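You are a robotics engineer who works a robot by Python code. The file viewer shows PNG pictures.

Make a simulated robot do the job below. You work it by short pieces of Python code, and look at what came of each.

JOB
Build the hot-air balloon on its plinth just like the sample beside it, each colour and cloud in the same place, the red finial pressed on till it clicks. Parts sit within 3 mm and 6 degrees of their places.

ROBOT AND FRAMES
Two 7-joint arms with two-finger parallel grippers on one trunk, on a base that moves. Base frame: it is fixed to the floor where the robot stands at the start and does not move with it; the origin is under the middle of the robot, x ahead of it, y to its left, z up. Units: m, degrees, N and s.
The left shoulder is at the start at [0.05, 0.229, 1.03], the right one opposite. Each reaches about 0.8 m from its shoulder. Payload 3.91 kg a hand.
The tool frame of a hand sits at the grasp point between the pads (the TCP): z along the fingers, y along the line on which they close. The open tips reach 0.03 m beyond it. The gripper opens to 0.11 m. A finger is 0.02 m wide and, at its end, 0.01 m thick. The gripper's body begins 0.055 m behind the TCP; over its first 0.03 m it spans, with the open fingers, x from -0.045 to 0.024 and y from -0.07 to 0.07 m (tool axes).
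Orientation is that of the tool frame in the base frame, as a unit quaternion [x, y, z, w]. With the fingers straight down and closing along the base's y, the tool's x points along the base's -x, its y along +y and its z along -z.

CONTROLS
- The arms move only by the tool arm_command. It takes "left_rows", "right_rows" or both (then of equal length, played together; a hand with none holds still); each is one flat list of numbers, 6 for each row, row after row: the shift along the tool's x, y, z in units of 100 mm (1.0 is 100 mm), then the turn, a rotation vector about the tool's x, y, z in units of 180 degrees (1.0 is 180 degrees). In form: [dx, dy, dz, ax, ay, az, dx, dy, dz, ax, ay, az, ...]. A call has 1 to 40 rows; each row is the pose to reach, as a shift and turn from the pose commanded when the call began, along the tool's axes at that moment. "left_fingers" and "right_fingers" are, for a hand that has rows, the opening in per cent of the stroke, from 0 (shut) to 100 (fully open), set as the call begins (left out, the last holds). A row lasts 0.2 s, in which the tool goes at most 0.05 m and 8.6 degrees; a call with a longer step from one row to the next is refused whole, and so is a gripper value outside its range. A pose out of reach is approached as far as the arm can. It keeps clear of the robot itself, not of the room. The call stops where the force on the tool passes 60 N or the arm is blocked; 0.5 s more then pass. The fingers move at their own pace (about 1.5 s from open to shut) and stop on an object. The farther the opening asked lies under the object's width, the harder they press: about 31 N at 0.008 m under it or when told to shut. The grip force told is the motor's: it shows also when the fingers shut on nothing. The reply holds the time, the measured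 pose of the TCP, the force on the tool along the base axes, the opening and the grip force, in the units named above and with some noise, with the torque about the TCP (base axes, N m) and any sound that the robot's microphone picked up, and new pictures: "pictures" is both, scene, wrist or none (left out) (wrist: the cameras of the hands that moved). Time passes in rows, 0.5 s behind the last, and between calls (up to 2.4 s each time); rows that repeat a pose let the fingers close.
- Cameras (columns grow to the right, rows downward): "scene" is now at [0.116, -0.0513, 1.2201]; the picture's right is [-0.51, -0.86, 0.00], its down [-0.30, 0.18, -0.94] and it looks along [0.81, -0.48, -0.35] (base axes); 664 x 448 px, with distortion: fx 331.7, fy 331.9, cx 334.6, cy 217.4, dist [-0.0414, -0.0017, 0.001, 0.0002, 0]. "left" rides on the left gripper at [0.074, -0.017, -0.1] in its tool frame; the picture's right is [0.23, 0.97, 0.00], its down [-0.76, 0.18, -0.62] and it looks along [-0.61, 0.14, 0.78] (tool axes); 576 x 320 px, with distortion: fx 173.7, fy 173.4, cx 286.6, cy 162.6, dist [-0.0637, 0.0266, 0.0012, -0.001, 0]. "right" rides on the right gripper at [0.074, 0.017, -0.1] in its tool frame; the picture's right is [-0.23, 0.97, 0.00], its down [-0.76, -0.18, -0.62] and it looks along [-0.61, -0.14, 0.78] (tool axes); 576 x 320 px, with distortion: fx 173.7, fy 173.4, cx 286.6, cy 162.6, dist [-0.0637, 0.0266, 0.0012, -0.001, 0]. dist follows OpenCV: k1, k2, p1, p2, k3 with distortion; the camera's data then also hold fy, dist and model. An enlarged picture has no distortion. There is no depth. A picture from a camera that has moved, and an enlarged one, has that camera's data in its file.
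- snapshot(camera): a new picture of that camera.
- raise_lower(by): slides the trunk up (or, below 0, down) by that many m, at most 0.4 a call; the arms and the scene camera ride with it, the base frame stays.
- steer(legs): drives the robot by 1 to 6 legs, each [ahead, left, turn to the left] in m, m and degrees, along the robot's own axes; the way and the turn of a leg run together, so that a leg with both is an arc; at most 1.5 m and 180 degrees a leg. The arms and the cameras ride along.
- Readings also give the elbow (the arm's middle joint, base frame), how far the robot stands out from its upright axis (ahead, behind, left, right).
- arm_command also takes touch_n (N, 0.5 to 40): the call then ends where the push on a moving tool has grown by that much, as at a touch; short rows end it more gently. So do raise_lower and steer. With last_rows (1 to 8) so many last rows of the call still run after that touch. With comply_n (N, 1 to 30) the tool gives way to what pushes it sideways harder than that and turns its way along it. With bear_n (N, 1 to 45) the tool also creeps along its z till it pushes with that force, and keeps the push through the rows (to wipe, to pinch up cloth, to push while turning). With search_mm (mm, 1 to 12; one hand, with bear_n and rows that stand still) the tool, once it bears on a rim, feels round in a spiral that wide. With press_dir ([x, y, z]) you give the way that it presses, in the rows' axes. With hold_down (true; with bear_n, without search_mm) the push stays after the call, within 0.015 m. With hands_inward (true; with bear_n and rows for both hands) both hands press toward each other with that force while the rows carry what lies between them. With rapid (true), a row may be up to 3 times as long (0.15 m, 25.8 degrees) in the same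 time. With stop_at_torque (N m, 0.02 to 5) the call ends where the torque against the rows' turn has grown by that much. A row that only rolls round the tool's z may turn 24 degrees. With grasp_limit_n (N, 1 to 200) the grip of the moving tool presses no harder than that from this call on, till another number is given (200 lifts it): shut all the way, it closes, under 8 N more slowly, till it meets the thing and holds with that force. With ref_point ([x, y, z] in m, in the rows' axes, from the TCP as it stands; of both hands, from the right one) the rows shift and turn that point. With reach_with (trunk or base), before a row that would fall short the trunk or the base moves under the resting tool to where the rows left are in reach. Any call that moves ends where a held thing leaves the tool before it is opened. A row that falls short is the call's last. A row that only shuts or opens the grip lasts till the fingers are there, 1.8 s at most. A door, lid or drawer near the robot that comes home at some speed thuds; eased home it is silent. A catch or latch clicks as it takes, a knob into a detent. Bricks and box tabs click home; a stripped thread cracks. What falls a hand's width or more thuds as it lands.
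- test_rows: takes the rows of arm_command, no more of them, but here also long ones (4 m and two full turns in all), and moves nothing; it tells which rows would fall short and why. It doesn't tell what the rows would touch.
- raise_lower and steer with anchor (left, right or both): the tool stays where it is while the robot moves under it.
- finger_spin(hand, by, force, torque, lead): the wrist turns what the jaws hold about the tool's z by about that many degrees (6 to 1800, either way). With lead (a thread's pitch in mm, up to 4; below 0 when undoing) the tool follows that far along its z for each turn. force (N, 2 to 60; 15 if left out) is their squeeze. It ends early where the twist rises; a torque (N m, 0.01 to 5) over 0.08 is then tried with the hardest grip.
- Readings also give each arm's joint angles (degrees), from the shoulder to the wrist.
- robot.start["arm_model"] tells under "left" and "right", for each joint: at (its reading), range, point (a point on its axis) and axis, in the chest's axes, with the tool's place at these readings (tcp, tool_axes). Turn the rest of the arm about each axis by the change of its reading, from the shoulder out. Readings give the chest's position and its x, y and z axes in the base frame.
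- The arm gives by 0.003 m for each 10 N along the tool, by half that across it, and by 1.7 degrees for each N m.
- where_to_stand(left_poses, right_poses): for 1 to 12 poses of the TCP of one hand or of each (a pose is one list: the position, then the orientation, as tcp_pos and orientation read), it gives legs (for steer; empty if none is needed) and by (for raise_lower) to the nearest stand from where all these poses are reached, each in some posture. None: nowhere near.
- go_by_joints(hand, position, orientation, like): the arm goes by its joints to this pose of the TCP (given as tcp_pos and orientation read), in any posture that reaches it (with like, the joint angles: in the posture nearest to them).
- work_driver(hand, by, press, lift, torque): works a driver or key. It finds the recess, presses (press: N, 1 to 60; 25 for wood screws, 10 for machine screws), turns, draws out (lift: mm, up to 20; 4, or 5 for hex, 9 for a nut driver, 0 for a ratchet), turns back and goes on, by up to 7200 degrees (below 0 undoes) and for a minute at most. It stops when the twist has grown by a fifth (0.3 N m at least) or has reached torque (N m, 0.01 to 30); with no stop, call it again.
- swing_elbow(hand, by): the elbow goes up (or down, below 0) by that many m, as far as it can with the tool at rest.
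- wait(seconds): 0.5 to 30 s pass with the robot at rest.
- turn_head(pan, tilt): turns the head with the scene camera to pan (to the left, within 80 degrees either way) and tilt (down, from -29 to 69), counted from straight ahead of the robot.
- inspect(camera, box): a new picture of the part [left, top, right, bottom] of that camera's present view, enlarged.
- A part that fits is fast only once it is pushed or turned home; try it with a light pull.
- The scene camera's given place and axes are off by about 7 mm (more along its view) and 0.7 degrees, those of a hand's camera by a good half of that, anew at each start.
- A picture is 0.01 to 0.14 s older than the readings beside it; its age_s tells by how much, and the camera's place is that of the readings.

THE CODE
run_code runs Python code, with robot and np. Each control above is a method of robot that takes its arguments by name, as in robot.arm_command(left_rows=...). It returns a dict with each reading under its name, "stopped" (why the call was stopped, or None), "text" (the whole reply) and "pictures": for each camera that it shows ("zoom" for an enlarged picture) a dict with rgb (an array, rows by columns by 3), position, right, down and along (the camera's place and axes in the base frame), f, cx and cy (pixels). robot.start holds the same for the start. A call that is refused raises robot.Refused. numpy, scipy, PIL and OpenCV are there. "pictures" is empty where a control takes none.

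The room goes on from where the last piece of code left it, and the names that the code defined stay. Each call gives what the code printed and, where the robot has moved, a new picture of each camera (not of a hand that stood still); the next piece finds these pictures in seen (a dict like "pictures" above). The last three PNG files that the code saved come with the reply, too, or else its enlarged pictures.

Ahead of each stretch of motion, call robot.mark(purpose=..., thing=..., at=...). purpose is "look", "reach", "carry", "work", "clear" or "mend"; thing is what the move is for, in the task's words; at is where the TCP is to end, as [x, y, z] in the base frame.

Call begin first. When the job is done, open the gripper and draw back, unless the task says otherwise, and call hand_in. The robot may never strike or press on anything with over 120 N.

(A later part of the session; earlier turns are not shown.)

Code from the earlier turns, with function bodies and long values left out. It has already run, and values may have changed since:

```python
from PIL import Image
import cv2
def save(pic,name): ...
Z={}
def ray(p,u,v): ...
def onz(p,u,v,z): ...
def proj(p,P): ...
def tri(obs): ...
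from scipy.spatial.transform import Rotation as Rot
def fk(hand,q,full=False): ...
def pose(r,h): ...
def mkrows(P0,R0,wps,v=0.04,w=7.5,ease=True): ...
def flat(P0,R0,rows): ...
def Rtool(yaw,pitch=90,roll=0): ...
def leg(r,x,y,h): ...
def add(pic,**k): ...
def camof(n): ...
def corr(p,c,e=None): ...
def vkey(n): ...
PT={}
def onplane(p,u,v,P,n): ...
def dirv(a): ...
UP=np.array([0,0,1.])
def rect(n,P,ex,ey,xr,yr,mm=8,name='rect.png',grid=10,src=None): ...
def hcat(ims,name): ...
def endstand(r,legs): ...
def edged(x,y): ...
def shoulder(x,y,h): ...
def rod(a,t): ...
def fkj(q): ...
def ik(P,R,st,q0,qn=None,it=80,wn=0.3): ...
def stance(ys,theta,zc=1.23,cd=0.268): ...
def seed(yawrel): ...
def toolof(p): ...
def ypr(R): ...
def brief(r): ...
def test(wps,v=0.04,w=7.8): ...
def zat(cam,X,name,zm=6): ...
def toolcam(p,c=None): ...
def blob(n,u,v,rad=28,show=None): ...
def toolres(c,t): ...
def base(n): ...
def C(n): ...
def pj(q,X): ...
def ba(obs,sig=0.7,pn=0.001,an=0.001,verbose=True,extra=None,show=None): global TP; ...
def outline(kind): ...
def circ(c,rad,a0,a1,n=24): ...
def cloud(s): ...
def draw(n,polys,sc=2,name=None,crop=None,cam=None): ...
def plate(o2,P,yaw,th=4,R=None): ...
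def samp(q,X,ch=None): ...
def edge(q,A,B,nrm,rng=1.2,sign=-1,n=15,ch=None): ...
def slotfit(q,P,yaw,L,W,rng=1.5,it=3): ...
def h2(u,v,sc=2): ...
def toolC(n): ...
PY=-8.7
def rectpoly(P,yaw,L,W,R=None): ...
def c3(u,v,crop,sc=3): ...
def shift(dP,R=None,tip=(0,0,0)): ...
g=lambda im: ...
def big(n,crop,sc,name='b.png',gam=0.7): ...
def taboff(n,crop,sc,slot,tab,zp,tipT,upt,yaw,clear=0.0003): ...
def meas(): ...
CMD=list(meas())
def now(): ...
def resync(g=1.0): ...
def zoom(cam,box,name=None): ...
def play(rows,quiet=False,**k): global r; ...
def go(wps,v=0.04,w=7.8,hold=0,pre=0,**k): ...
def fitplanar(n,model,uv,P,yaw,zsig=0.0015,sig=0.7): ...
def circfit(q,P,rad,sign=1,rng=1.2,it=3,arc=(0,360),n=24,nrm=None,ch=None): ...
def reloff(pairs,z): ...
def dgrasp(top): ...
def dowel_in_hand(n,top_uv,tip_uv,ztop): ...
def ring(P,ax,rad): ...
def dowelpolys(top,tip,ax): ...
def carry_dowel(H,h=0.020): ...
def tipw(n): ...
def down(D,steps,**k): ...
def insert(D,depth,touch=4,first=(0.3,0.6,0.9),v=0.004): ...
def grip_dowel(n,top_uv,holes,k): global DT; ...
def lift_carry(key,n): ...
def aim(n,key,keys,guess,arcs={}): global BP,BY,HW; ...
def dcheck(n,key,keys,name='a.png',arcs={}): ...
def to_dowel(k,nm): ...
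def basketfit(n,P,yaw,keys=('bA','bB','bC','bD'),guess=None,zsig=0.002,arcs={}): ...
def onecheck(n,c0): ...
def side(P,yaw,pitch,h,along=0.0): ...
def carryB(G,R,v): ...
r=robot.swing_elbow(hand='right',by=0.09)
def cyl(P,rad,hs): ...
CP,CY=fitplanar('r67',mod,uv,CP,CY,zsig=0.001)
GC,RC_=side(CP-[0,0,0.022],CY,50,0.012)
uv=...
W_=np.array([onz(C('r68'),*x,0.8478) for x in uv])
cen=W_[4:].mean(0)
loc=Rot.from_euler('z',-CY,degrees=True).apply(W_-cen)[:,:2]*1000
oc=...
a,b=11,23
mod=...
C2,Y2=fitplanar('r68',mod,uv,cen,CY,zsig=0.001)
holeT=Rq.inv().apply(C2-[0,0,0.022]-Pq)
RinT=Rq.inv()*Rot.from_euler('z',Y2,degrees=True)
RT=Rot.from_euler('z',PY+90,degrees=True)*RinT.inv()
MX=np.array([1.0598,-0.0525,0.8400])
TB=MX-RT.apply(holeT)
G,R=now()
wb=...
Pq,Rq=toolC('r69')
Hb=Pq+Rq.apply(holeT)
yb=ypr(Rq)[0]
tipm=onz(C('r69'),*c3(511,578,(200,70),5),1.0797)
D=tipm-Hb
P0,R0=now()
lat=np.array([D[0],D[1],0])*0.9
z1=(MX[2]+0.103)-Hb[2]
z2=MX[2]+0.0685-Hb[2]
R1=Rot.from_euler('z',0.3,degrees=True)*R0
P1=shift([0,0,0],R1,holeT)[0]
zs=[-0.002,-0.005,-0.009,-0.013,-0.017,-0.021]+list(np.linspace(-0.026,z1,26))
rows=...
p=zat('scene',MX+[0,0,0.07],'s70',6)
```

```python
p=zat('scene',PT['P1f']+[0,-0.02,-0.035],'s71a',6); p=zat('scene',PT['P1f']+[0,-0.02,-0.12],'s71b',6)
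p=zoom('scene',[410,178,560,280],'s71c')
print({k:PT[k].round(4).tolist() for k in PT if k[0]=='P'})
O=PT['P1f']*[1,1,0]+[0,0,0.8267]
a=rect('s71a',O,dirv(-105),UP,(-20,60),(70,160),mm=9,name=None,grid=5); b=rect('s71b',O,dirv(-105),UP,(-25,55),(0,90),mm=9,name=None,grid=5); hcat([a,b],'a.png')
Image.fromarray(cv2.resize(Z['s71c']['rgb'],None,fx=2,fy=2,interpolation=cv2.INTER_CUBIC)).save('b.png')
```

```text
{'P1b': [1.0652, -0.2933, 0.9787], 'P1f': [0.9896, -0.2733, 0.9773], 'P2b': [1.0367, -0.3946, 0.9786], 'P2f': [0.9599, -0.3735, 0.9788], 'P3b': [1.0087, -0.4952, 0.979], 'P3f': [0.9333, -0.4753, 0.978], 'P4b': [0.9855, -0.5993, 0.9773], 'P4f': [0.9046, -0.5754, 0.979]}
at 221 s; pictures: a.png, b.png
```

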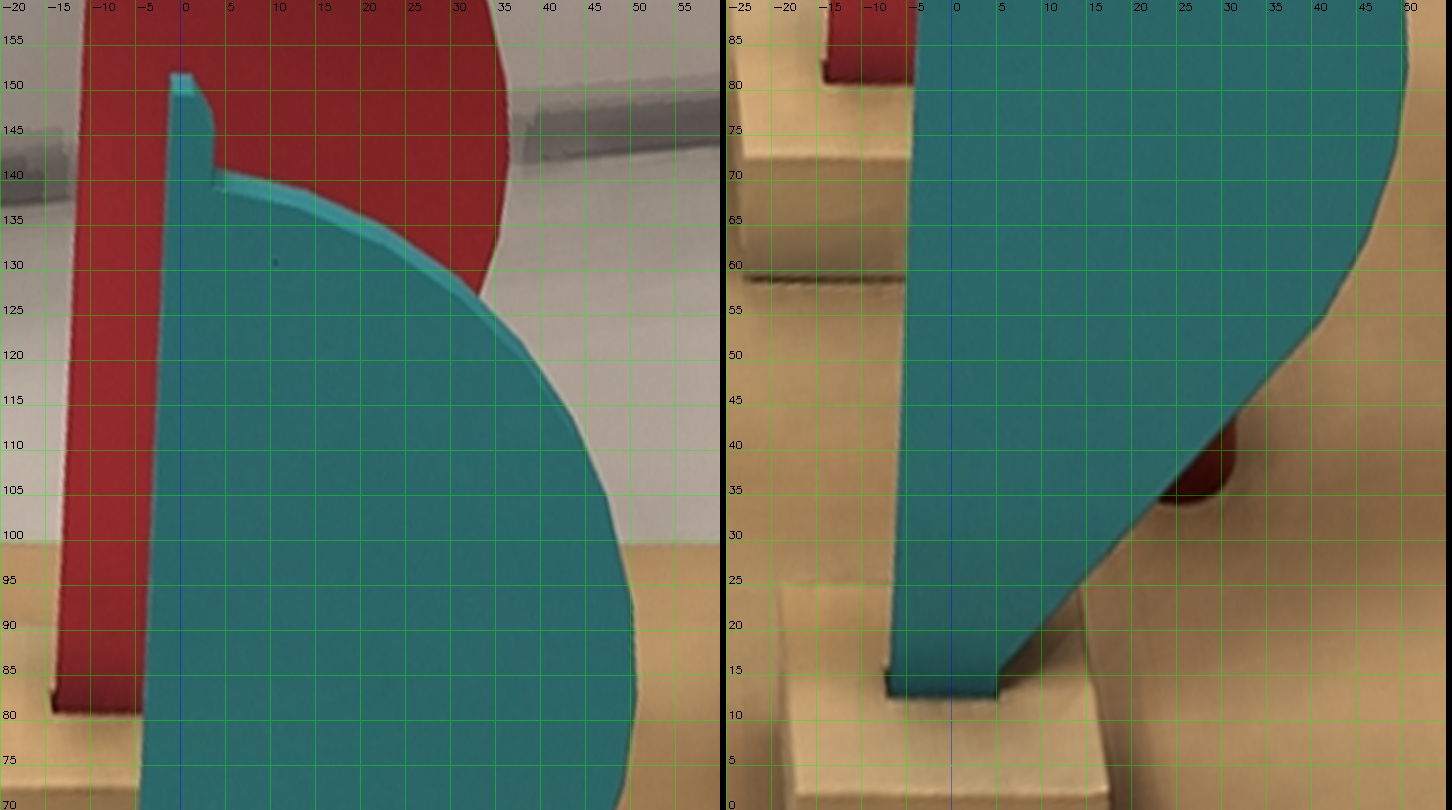

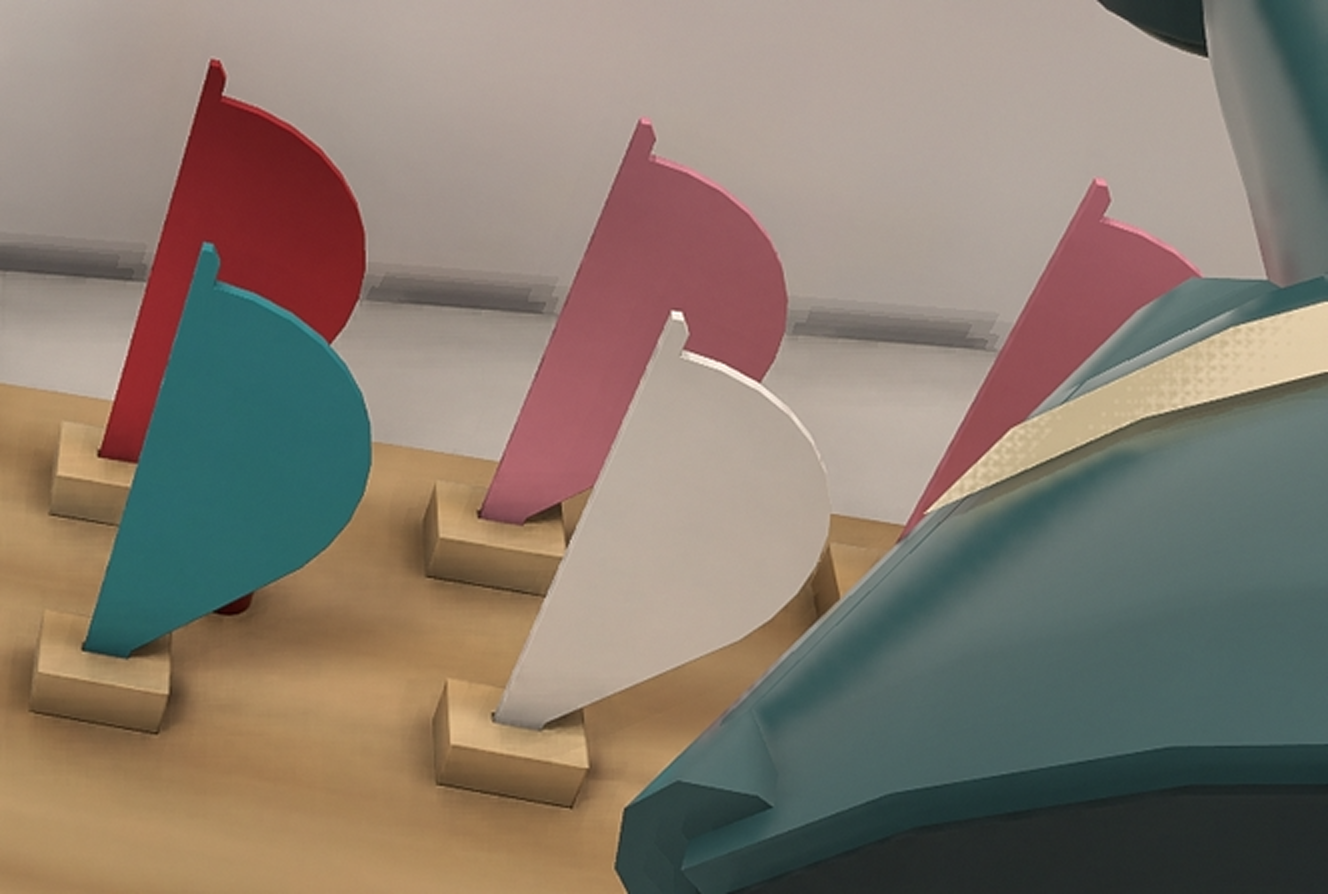

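```python
PAN=np.array([(0,0),(11.4,0),(11.4,18),(46.6,59.4),(50.8,67.6),(53.6,77.7),(54.4,87.8),(53.4,97.7),(50.3,108.6),(46.1,117.4),(39.7,124.7),(32.4,131.3),(24.2,136.3),(15.1,139.9),(5.2,141.7),(5.1,148.7),(2.5,152),(0,152),(0,0)])
def Rpan(yaw,lean=0,side=0):
    """panel frame: x outward, z up"""
    return Rot.from_euler('z',yaw,degrees=True)*Rot.from_euler('y',lean,degrees=True)*Rot.from_euler('x',side,degrees=True)
def panpolys(O,R,th=3): return [(O+R.apply(np.c_[PAN[:,0],np.full(len(PAN),s*th/2),PAN[:,1]]*1e-3),c) for s,c in ((1,(255,0,0)),(-1,(0,0,255)))]
GRIP=np.array([0.024,0,0.143]); TABC=np.array([0.0057,0,0.015]); TY=-105.3; ZS=0.8417
def gripof(O,R,flip): return O+R.apply(GRIP), R*Rtool(180 if flip else 0,90)
def standof(k): return np.array([*(PT[k]-0.0015*dirv(TY))[:2],ZS])
def pickpose(S,flip,lean=2.5):
    R=Rpan(TY,lean); return gripof(S-R.apply(TABC),R,flip)
cur='P2f'; flip=True; S=standof(cur); G,RG=pickpose(S,flip); print(G,ypr(RG))
P0,R0=now(); z0=R0.apply([0,0,1]); Pu=P0+[0,0,0.004]
w1=[(Pu-0.06*z0,R0)]
w2=[([1.03,-0.19,1.045],Rtool(80,65)),([0.975,-0.33,1.05],Rtool(76,84)),(G+[0,0,0.058],RG),(G+[0,0,0.04],RG)]
assert test(w1+w2+[(G,RG)])
robot.mark(purpose="clear", thing="collar", at=[float(x) for x in w1[0][0]])
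play([(Pu,R0)]*2+mkrows(Pu,R0,w1,0.025),right_fingers=59,pictures='none')
p=zat('right',MX+[0,0,0.09],'r72',4); p=zat('scene',MX+[0,0,0.07],'s72',6)
robot.mark(purpose="reach", thing="white panel", at=[float(x) for x in G])
go(w2,v=0.035,right_fingers=18,pictures='none')
def lookpick(n):
    p=zat('right',S+[0,0,0.06]+0.004*dirv(TY),n,4)
    Image.fromarray(cv2.resize(p['rgb'],None,fx=2,fy=2,interpolation=cv2.INTER_CUBIC)).save('a.png')
lookpick('r73'); hcat([Z['s72']['rgb'],Z['r72']['rgb']],'b.png')
```

```text
[ 0.95396803 -0.39503995  0.96877994] [74.7 87.5  0. ]
13 every row is in reach
t 222.4 tcp [ 1.0529 -0.1089  0.9911] ypr [ 8.156e+01  5.028e+01 -3.000e-02] F [-0.4, -1.1, 0.5] M [0.01, -0.01, -0.05] w 0.0651 gf 0.0 
   q [85.8, 76.4, -102.8, 74.4, -50.5, 48.4, -61.6] elbow [0.7956, -0.3907, 1.2197] chest [0.3467, -0.0862, 1.2318] stop None
   meas-target mm [1.2 0.5 0.8] ypr [81.47 50.29 -0.12]
t 225.2 tcp [ 0.9557 -0.3929  1.0083] ypr [7.505e+01 8.714e+01 3.000e-02] F [-0.1, 0.2, 1.2] M [-0.01, 0.02, -0.03] w 0.02 gf 0.1 
   q [101.9, 108.4, -103.3, 91.0, -91.7, 86.2, -51.4] elbow [0.672, -0.5073, 1.2079] chest [0.3463, -0.0851, 1.2305] stop None
   meas-target mm [1.8 1.4 0. ] ypr [7.492e+01 8.714e+01 8.000e-02]
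at 225 s; pictures: scene, right, a.png, b.png
```

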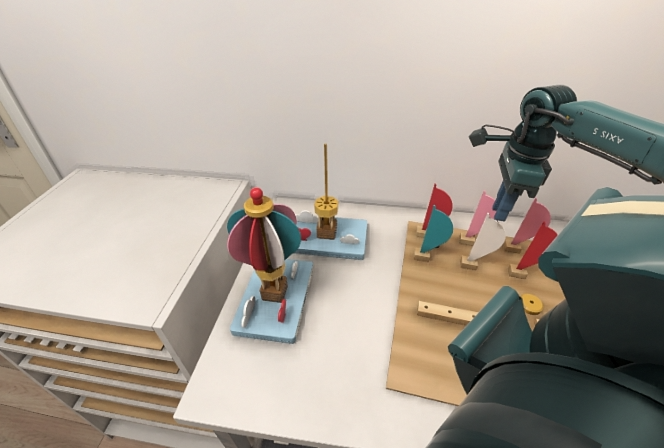

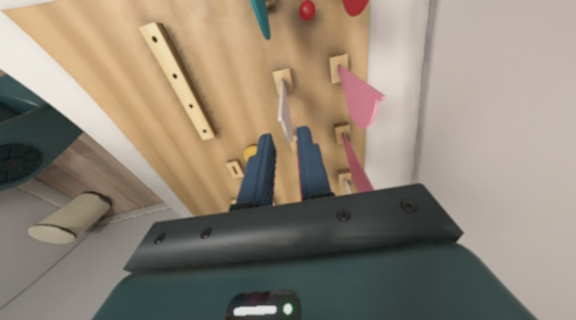

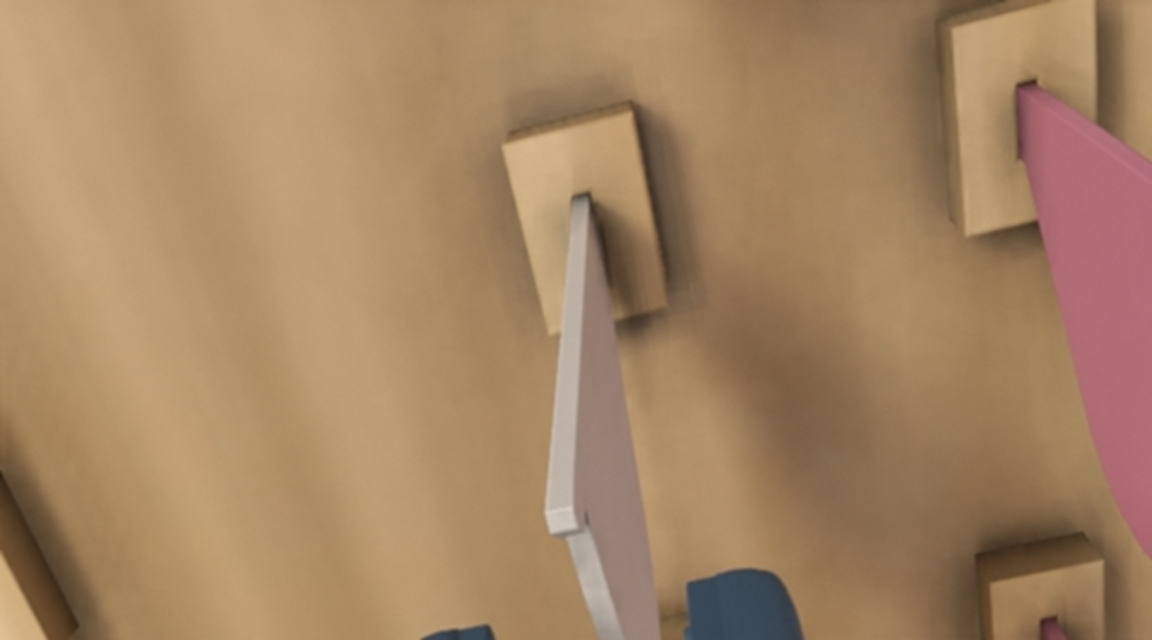

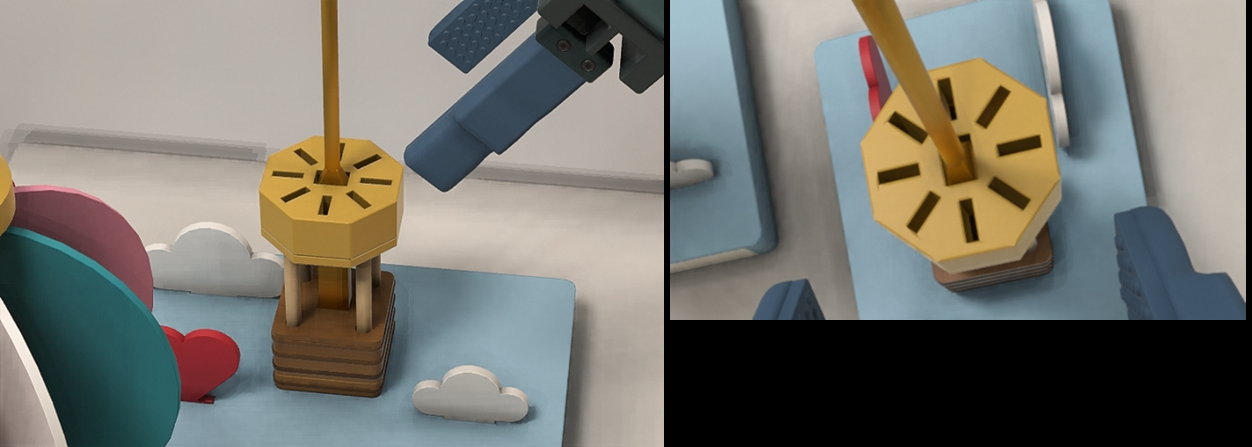

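```python
print(PAN,GRIP,TABC,TY,ZS,MX,PY)
print(cur,flip,S,G,ypr(RG))
```

```text
[[  0.    0. ]
 [ 11.4   0. ]
 [ 11.4  18. ]
 [ 46.6  59.4]
 [ 50.8  67.6]
 [ 53.6  77.7]
 [ 54.4  87.8]
 [ 53.4  97.7]
 [ 50.3 108.6]
 [ 46.1 117.4]
 [ 39.7 124.7]
 [ 32.4 131.3]
 [ 24.2 136.3]
 [ 15.1 139.9]
 [  5.2 141.7]
 [  5.1 148.7]
 [  2.5 152. ]
 [  0.  152. ]
 [  0.    0. ]] [0.024 0.    0.143] [0.0057 0.     0.015 ] -105.3 0.8417 [ 1.0598 -0.0525  0.84  ] -8.7
P2f True [ 0.96026559 -0.37201995  0.8417    ] [ 0.95396803 -0.39503995  0.96877994] [74.7 87.5  0. ]
at 225 s; pictures: none, as the robot has not moved
```

```python
uv=[h2(502,146),h2(632,108),h2(667,305),h2(549,334)]
for mdl in ([(18,12),(18,-12),(-18,-12),(-18,12)],):
    Sf,yf=fitplanar('r73',mdl,uv,S,74.7)
Rp=Rpan(yf-180,2.5); O=Sf-Rp.apply(TABC)
st=[Sf+Rot.from_euler('z',yf,degrees=True).apply([a*1e-3,b*1e-3,0]) for a,b in [(18,12),(18,-12),(-18,-12),(-18,12),(18,12)]]
draw('r73',panpolys(O,Rp)+[(st,(0,255,0))],2,'a.png')
print(Z['r73']['rgb'].shape, toolC('r73')[0], ypr(toolC('r73')[1]), now()[0])
```

```text
fit [ 959.62 -374.17  835.56   74.79] res [-0.3 -4.2 -2.2 -1.   1.4  3.3  1.4  2.8 -4.1]
(320, 576, 3) [ 0.95485071 -0.39432629  1.00878927] [74.83345676 87.1396776   0.11765739] [ 0.95485071 -0.39432629  1.00878927]
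at 225 s; pictures: a.png
```

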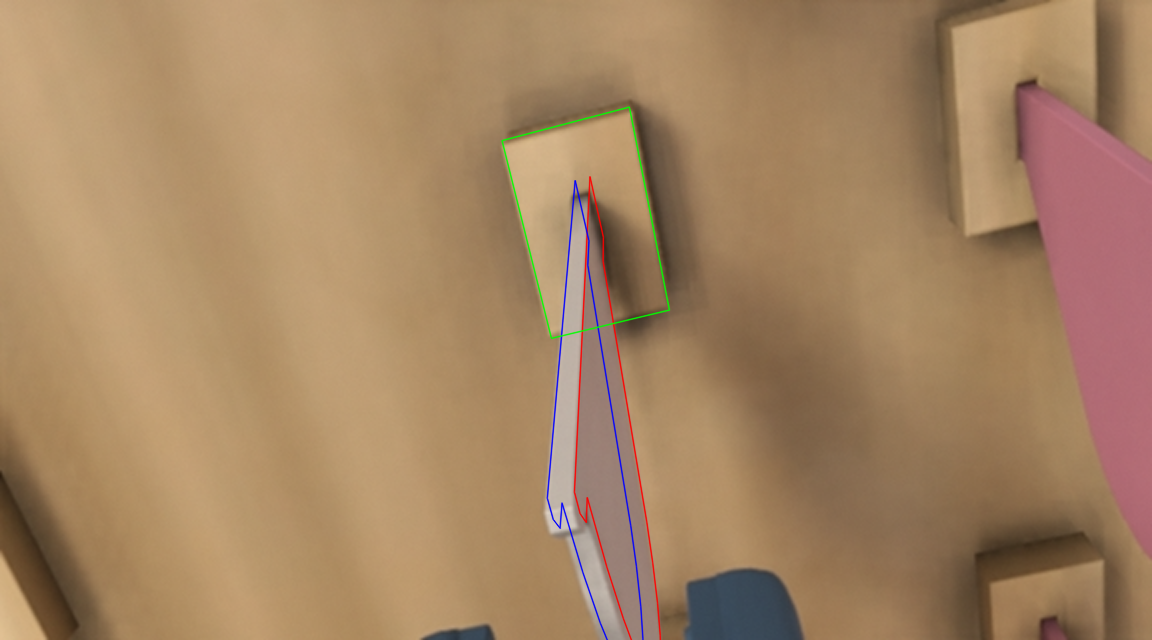

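```python
q=C('r73')
X=np.array([onz(q,*u,0.8417) for u in uv]); print(X.round(4), X.mean(0))
print([round(np.linalg.norm(X[i]-X[(i+1)%4])*1000,1) for i in range(4)], [round(np.degrees(np.arctan2(*(X[(i+1)%4]-X[i])[1::-1])),1) for i in range(4)])
print(onz(q,*h2(561,521),0.979), PT['P2f'])
p=zat('scene',PT['P2f']+[0,-0.01,-0.06],'s74',3)
p=zat('right',S+[0,0,0.0],'r74',6)
Rp=Rpan(TY,2.5); O=np.r_[X.mean(0)]-Rp.apply(TABC)
a=draw('s74',panpolys(O,Rp),2,'a.png')
big('r74',(0,0,576,320),2,'b.png')
p=zat('right',PT['P2f'],'r75',6);big('r75',(0,0,576,320),2,'c.png')
```

```text
[[ 0.9532 -0.354   0.8417]
 [ 0.9766 -0.3598  0.8417]
 [ 0.9671 -0.3924  0.8417]
 [ 0.9444 -0.3863  0.8417]] [ 0.96031681 -0.3731082   0.8417    ]
[np.float64(24.1), np.float64(34.0), np.float64(23.4), np.float64(33.5)] [np.float64(-13.8), np.float64(-106.4), np.float64(165.1), np.float64(74.8)]
[ 0.9596155  -0.37495566  0.979     ] [ 0.95986978 -0.37346679  0.9788057 ]
at 225 s; pictures: a.png, b.png, c.png
```

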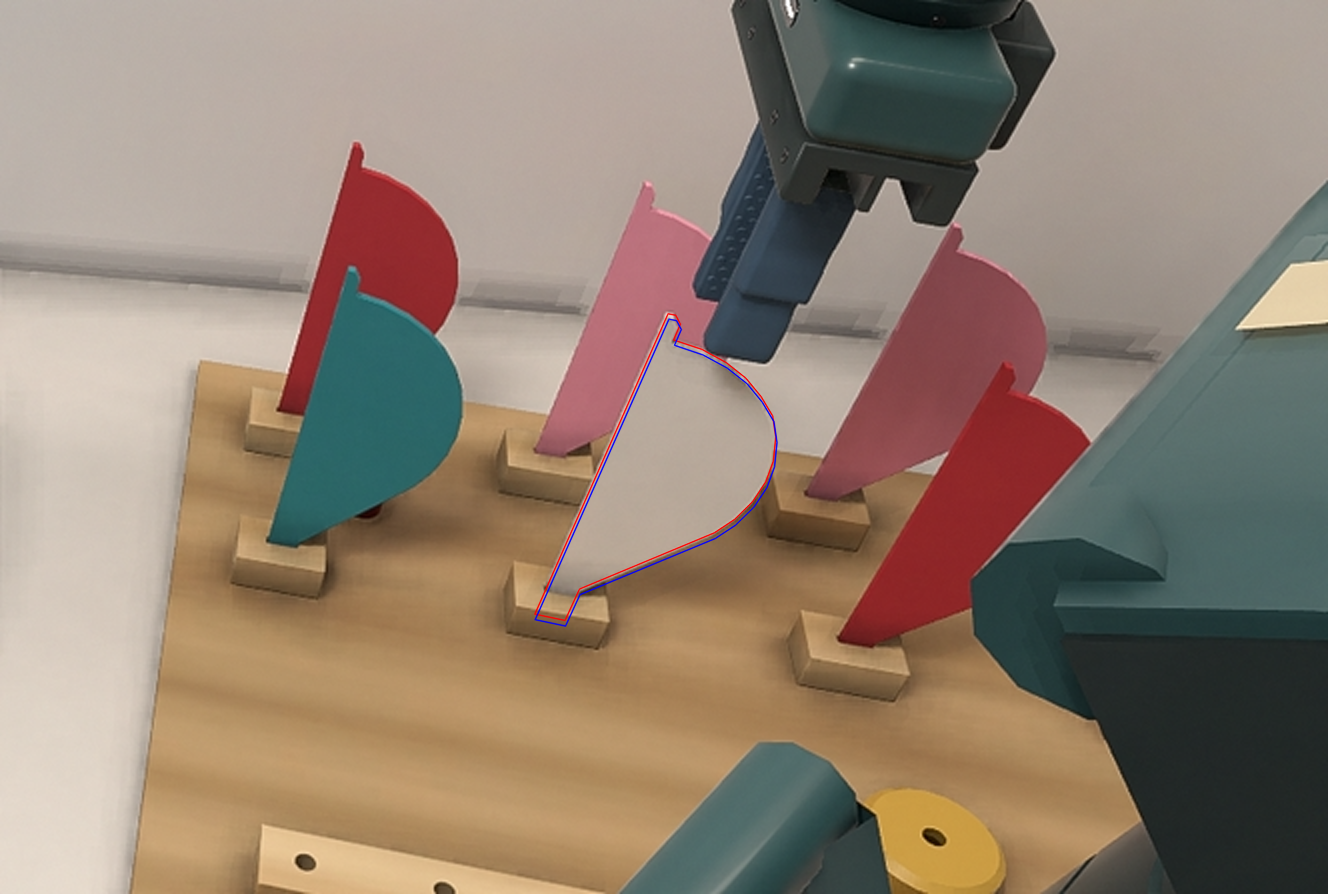

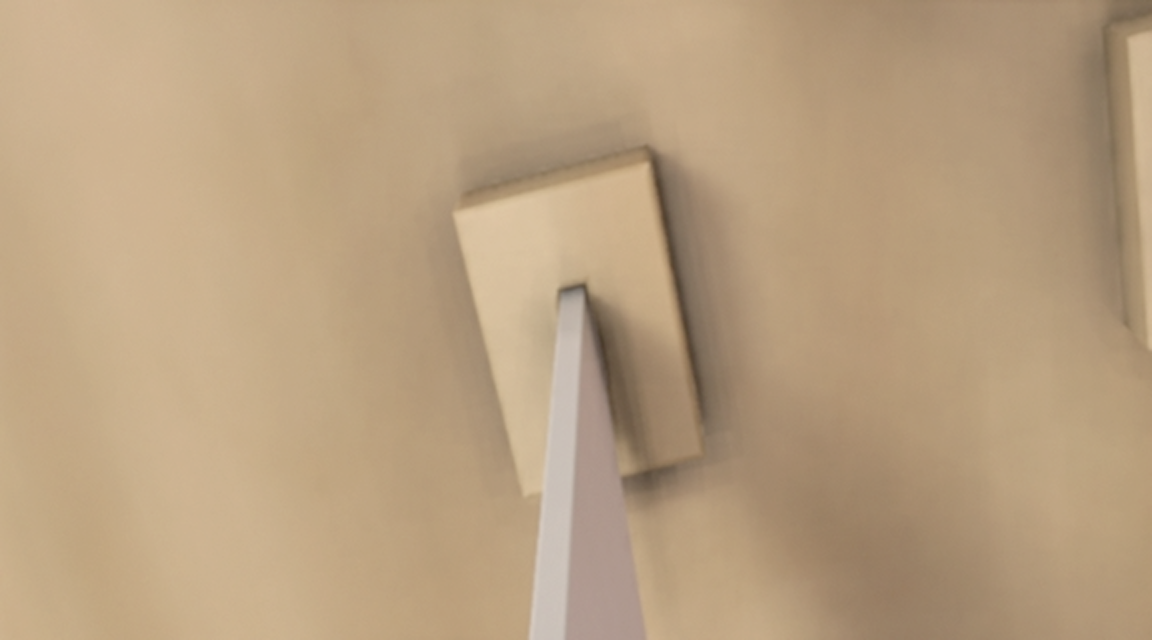

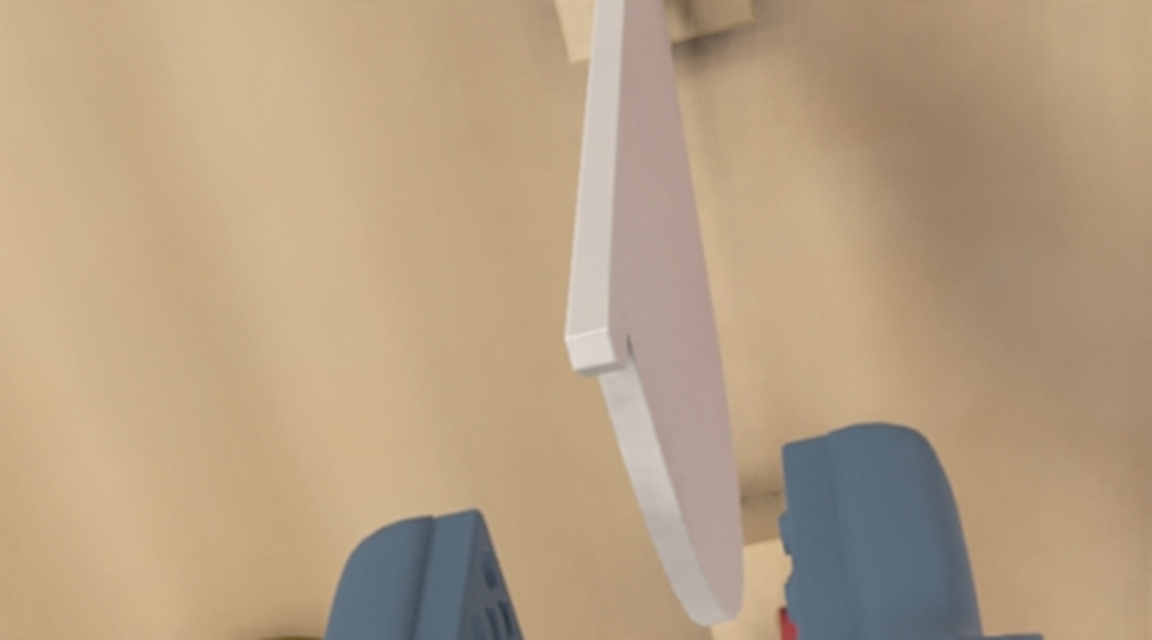

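```python
from scipy.spatial import cKDTree
from matplotlib.path import Path as MPath
```

```text
Traceback (most recent call last):
  File "code116", line 2, in <module>
    from matplotlib.path import Path as MPath
ModuleNotFoundError: No module named 'matplotlib'
at 225 s; pictures: none, as the robot has not moved
```

```python
from scipy.spatial import cKDTree
def densify(poly,st=2.0):
    out=[]
    for a,b in zip(poly[:-1],poly[1:]):
        n=max(1,int(np.linalg.norm(b-a)/st)); out+=[a+(b-a)*i/n for i in range(n)]
    return np.array(out)
_o=densify(PAN); _g=np.array([(x,y) for x in np.arange(2,55,3.) for y in np.arange(2,152,3.) if cv2.pointPolygonTest(PAN.astype(np.float32),(float(x),float(y)),False)>0])
_p=np.r_[_o,_g]; PANPTS=np.c_[_p[:,0],np.zeros(len(_p)),_p[:,1]]*1e-3
PANOUT=np.c_[_o[:,0],np.zeros(len(_o)),_o[:,1]]*1e-3
def cyl(c,r,z0,z1,st=0.003,top=True):
    a=np.linspace(0,2*np.pi,max(8,int(2*np.pi*r/st)),endpoint=False); P=[(c[0]+r*np.cos(t),c[1]+r*np.sin(t),z) for t in a for z in np.linspace(z0,z1,max(2,int((z1-z0)/st)))]
    if top: P+=[(c[0]+x,c[1]+y,z1) for x in np.arange(-r,r,st) for y in np.arange(-r,r,st) if x*x+y*y<r*r]
    return np.array(P)
def boxp(lo,hi,st=0.004):
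    g=[np.linspace(l,h,max(2,int((h-l)/st)+1)) for l,h in zip(lo,hi)]; P=np.array(np.meshgrid(*g,indexing='ij')).reshape(3,-1).T
    m=np.zeros(len(P),bool)
    for k in range(3): m|=np.isclose(P[:,k],lo[k])|np.isclose(P[:,k],hi[k])
    return P[m]
ZC=0.9308
def slotO(h,dz=0): return np.array([*(MX+0.0113*dirv(h))[:2],ZC-0.018+dz])
PLACED=[]; TRAY=['P1f','P1b','P2f','P2b','P3f','P3b','P4f','P4b']
def obstacles(skip=()):
    ob={'mast':cyl(MX,0.003,ZC,1.0797),'collar':cyl(MX,0.0285,ZC-0.022,ZC),'sample':np.r_[cyl((0.880,0.053),0.066,0.93,1.06,0.005),cyl((0.880,0.053),0.023,1.06,1.10,0.005)]}
    for k in TRAY:
        if k not in skip: R=Rpan(TY,2.5); ob[k]=standof(k)-R.apply(TABC)+R.apply(PANPTS)
    for h in PLACED: ob['slot%d'%h]=slotO(h)+Rpan(h,1).apply(PANPTS)
    return {k:cKDTree(v) for k,v in ob.items()}
def handpts(w):
    P=[]
    for s in (1,-1):
        a,b=sorted([s*w/2,s*(w/2+0.010)]); P.append(boxp([-0.01,a,0],[0.01,b,0.03],0.002))
        a,b=sorted([s*w/2,s*(w/2+0.0145)]); P.append(boxp([-0.011,a,-0.055],[0.011,b,0],0.003))
    P.append(boxp([-0.045,-0.07,-0.12],[0.045,0.07,-0.055],0.008)); P.append(boxp([0.04,-0.02,-0.14],[0.098,0.05,-0.085],0.008))
    return np.concatenate(P)
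def heldpts(flip):
    Rg=Rtool(180 if flip else 0,90); return Rg.inv().apply(PANOUT-GRIP)
def clear(wps,w=0.003,held=None,skip=(),start=None):
    P0,R0=now() if start is None else start; rows=mkrows(P0,R0,wps,0.008,2.5,False); ob=obstacles(skip); out={}
    for nm,pts in (('hand',handpts(w)),('held',held)):
        if pts is None: continue
        for i,(P,R) in enumerate(rows):
            X=P+R.apply(pts)
            for k,t in ob.items():
                d=t.query(X,distance_upper_bound=0.04)[0].min()
                if d<out.get((nm,k),(0.04,))[0]: out[(nm,k)]=(d,i/len(rows))
    print('clear mm:',{f'{a}-{b}':(round(v[0]*1000,1),round(v[1],2)) for (a,b),v in out.items()})
def hoverpose(h,flip,dz=0.008,lean=0):
    return gripof(slotO(h,0.018+dz),Rpan(h,lean),flip)
S=X.mean(0); G,RG=pickpose(S,True); print(G,ypr(RG))
H=hoverpose(126.3,True,0.009); print(H[0],ypr(H[1]))
up=Rpan(TY,2.5).apply([0,0,1])
W=[(G+0.026*up,RG),(np.array([0.953,-0.385,1.075]),Rtool(68,89)),(np.array([0.957,-0.345,1.132]),Rtool(50,90)),(np.array([0.967,-0.27,1.14]),Rtool(25,90)),(np.array([0.985,-0.15,1.125]),Rtool(-3,90)),(np.array([1.005,-0.06,1.108]),Rtool(-30,90)),(np.array([1.031,-0.021,1.096]),Rtool(-51,90)),H]
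clear(W,held=heldpts(True),skip=['P2f'],start=(G,RG)); test([(G,RG)]+W)
```

```text
[ 0.95401925 -0.3961282   0.96877994] [74.7 87.5  0. ]
[ 1.03890193 -0.02405073  1.0828    ] [-53.7  90.    0. ]
clear mm: {'hand-mast': (np.float64(21.6), 0.99), 'held-P1f': (np.float64(16.9), 0.41), 'held-mast': (np.float64(8.3), 0.99), 'held-collar': (np.float64(9.0), 0.99)}
21 every row is in reach
at 225 s; pictures: scene
```

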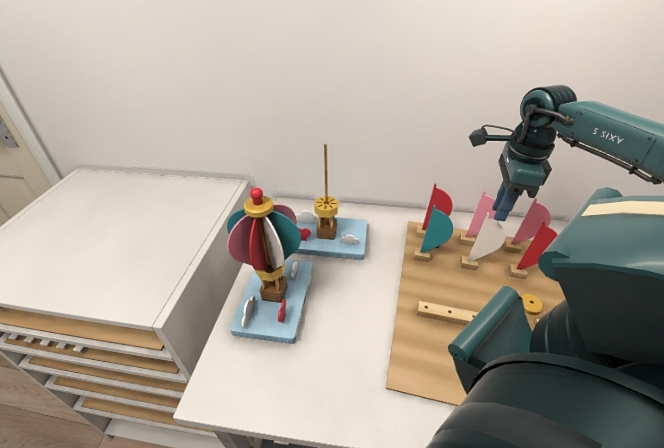

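```python
robot.mark(purpose='reach',thing='white panel',at=G.tolist())
go([(G+0.022*up,RG),(G,RG)],v=0.012,pictures='none')
play([now()]*1,right_fingers=0,pictures='none')
p=zat('right',S+[0,0,0.06],'r76',4); p=zat('scene',PT['P2f']+[0,-0.01,-0.06],'s76',4)
print(r['right_grip_width'],r['right_finger_force'])
if 0.0005<r['right_grip_width']<0.005 or r['right_finger_force']>10:
    print('held?')
```

```text
t 226.6 tcp [ 0.956  -0.396   0.9676] ypr [7.495e+01 8.771e+01 2.000e-02] F [0.8, -0.1, 1.6] M [0.01, -0.03, -0.01] w 0.02 gf 0.1 
   q [99.2, 107.3, -109.1, 89.3, -90.9, 78.3, -52.0] elbow [0.677, -0.5016, 1.2126] chest [0.3463, -0.0851, 1.2305] stop None
   meas-target mm [ 1.7 -1.  -1.1] ypr [74.85 87.79  0.09]
t 228.0 tcp [ 0.9555 -0.3959  0.9675] ypr [ 7.489e+01  8.780e+01 -5.000e-02] F [0.0, 0.7, -0.1] M [0.03, 0.07, -0.01] w 0.0026 gf 18.9 
   q [99.2, 107.3, -109.1, 89.2, -90.8, 78.4, -52.1] elbow [0.677, -0.5016, 1.2126] chest [0.3463, -0.0851, 1.2305] stop None
   meas-target mm [ 0.8 -0.1 -1.1] ypr [74.79 87.76 -0.1 ]
0.0026 18.9
held?
at 228 s; pictures: scene, right, 657_zoom.png, 659_zoom.png
```

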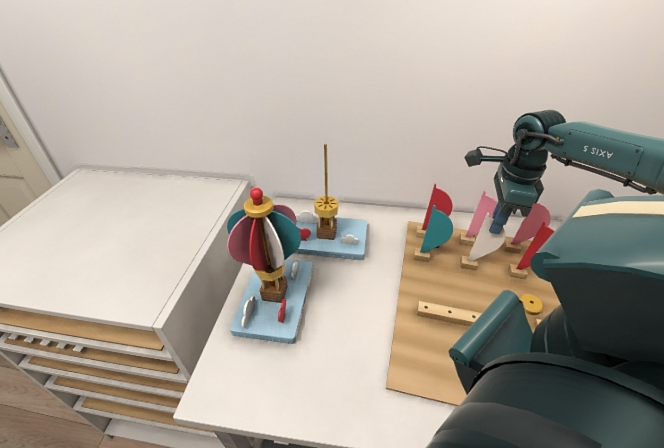

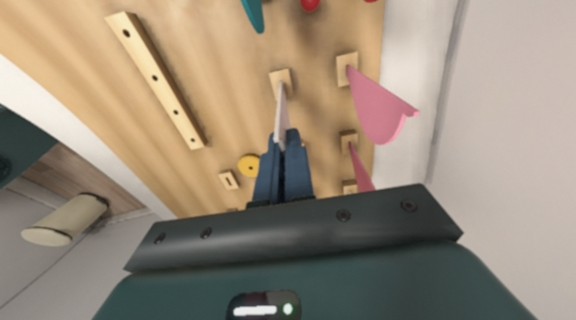

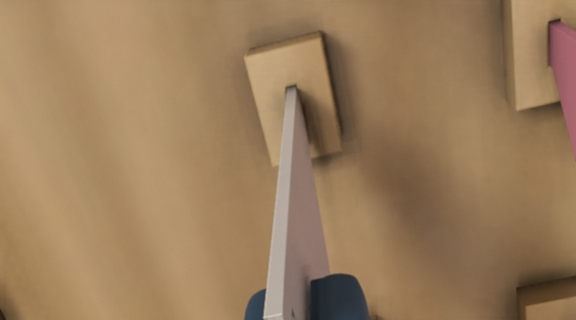

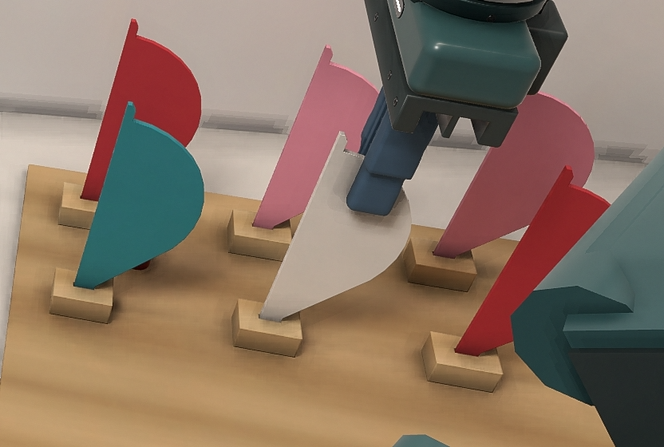

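```python
def carry(W,up,v=0.04,w=7.8,**k):
    P0,R0=now(); rows=[(P0+d*up,R0) for d in (0.004,0.012,0.024)]
    rows+=mkrows(rows[-1][0],R0,W,v,w)
    return play(rows,**k)
robot.mark(purpose='carry',thing='white panel',at=(H[0]-[0,0,0.027]).tolist())
carry(W[1:],up,pictures='none')
def lookslot(h,n):
    X=MX+0.017*dirv(h); X[2]=ZC
    zat('right',X,'r'+n,6); zat('scene',X+[0,0,0.005],'s'+n,6)
lookslot(126.3,'77')
big('r77',(0,0,576,320),2,'a.png'); big('s77',(182,112,482,336),4,'b.png')
```

```text
t 233.3 tcp [ 1.0397 -0.024   1.083 ] ypr [-53.74  89.8   -0.1 ] F [0.1, 0.1, -0.3] M [-0.02, 0.0, -0.01] w 0.0026 gf 19.2 
   q [95.8, 48.6, -91.6, 60.5, -88.1, 94.2, 106.3] elbow [0.8404, -0.2512, 1.2477] chest [0.3462, -0.0849, 1.229] stop None
   meas-target mm [ 1.3 -0.4  0.5] ypr [-53.85  89.83  -0.1 ]
at 233 s; pictures: scene, right, a.png, b.png
```

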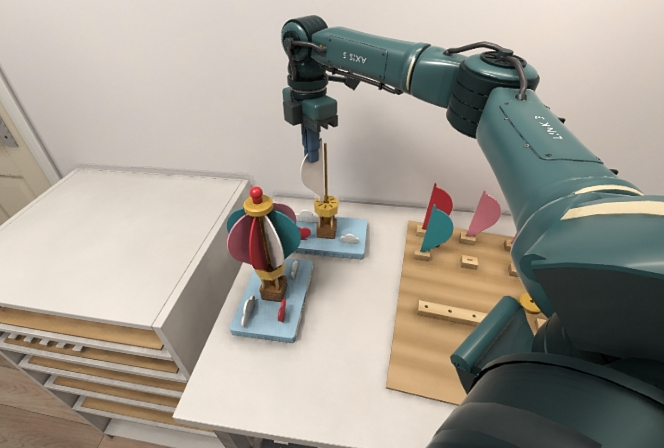

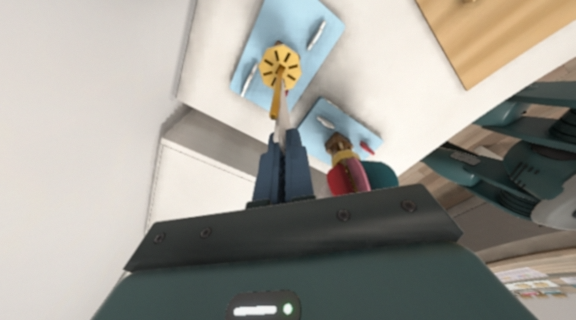

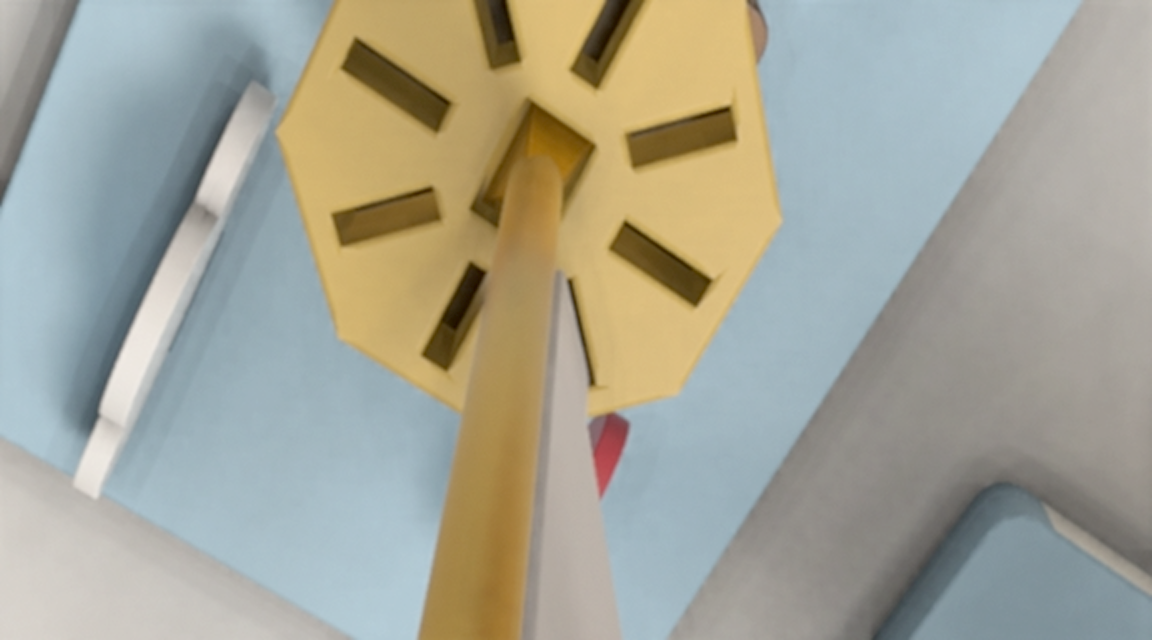

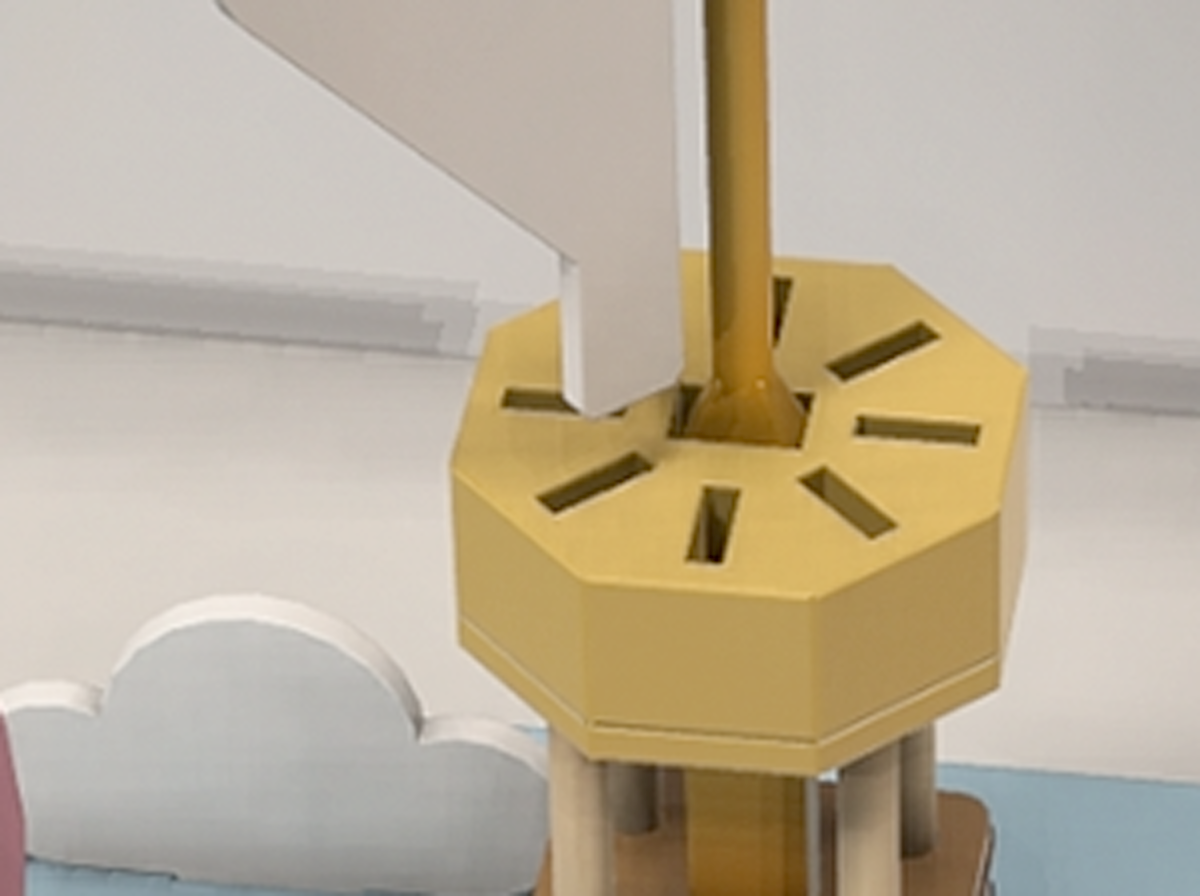

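```python
def colmodel(k,a=(11,23),w=1.75):
    R=Rot.from_euler('z',45*k,degrees=True); return R.apply([[a[0],w,0],[a[1],w,0],[a[1],-w,0],[a[0],-w,0],[a[0],w,0]])
OCT=np.array([[28.52*np.cos(np.radians(22.5+45*k)),28.52*np.sin(np.radians(22.5+45*k)),0] for k in range(9)])
def colpolys(P,yaw):
    R=Rot.from_euler('z',yaw,degrees=True)
    return [(P+R.apply(colmodel(k))*1e-3,(0,255,0)) for k in range(8)]+[(P+R.apply(OCT)*1e-3,(0,255,0))]
CC=np.array([MX[0],MX[1],ZC])
def colfit(n,P=None,yaw=PY,use=range(8),dark=0.72,zsig=0.0015,quiet=False):
    """fit the collar by the centroids of its dark slots"""
    P=CC.copy() if P is None else P; q=C(n); im=Z[n]['rgb'].astype(float); g=im[...,:2].mean(2)
    m=np.zeros(g.shape,np.uint8); cv2.fillPoly(m,[np.round(pj(q,P+Rot.from_euler('z',yaw,degrees=True).apply(OCT)*1e-3)).astype(np.int32)],1)
    yel=(im[...,0]-im[...,2]>0.25*im[...,0])&(im[...,1]>0.7*im[...,0]); top=np.percentile(g[(m>0)&yel],75)
    d=((g<dark*top)&yel).astype(np.uint8); N,lab,st,cen=cv2.connectedComponentsWithStats(d,connectivity=4)
    mdl=[];uv=[];ks=[]
    for k in use:
        pr=pj(q,P+Rot.from_euler('z',yaw,degrees=True).apply(colmodel(k))*1e-3)[:4]; A=cv2.contourArea(pr.astype(np.float32)); c=pr.mean(0)
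        cand=[(np.linalg.norm(cen[i]-c),i) for i in range(1,N) if 0.7*A<st[i,4]<1.45*A]
        if cand and min(cand)[0]<np.sqrt(A)*0.9: mdl.append(colmodel(k)[:4].mean(0)); uv.append(cen[min(cand)[1]]); ks.append(k)
    print(n,'slots used',ks)
    return fitplanar(n,mdl,uv,P,yaw,zsig,0.35)
Pr,yr=colfit('r77',use=[1,4,5,6]+[0]); Ps,ys=colfit('s77',use=[3,4,5,6,7])
def heldO(flip):
    P,R=now(); Rp=R*Rtool(180 if flip else 0,90).inv(); return P-Rp.apply(GRIP),Rp
O,Rp=heldO(True)
draw('r77',colpolys(Pr,yr)+panpolys(O,Rp),6,'a.png',crop=(190,60,390,220)); draw('s77',colpolys(Ps,ys)+panpolys(O,Rp),7,'b.png',crop=(285,140,445,270))
big('r77',(250,115,320,205),10,'c.png')
```

```text
r77 slots used [0]
fit [1059.57  -51.09  930.8    -8.3 ] res [-0.  0. -0.]
s77 slots used [6]
fit [1062.1   -52.25  930.8    -8.05] res [-0. -0. -0.]
at 233 s; pictures: a.png, b.png, c.png
```

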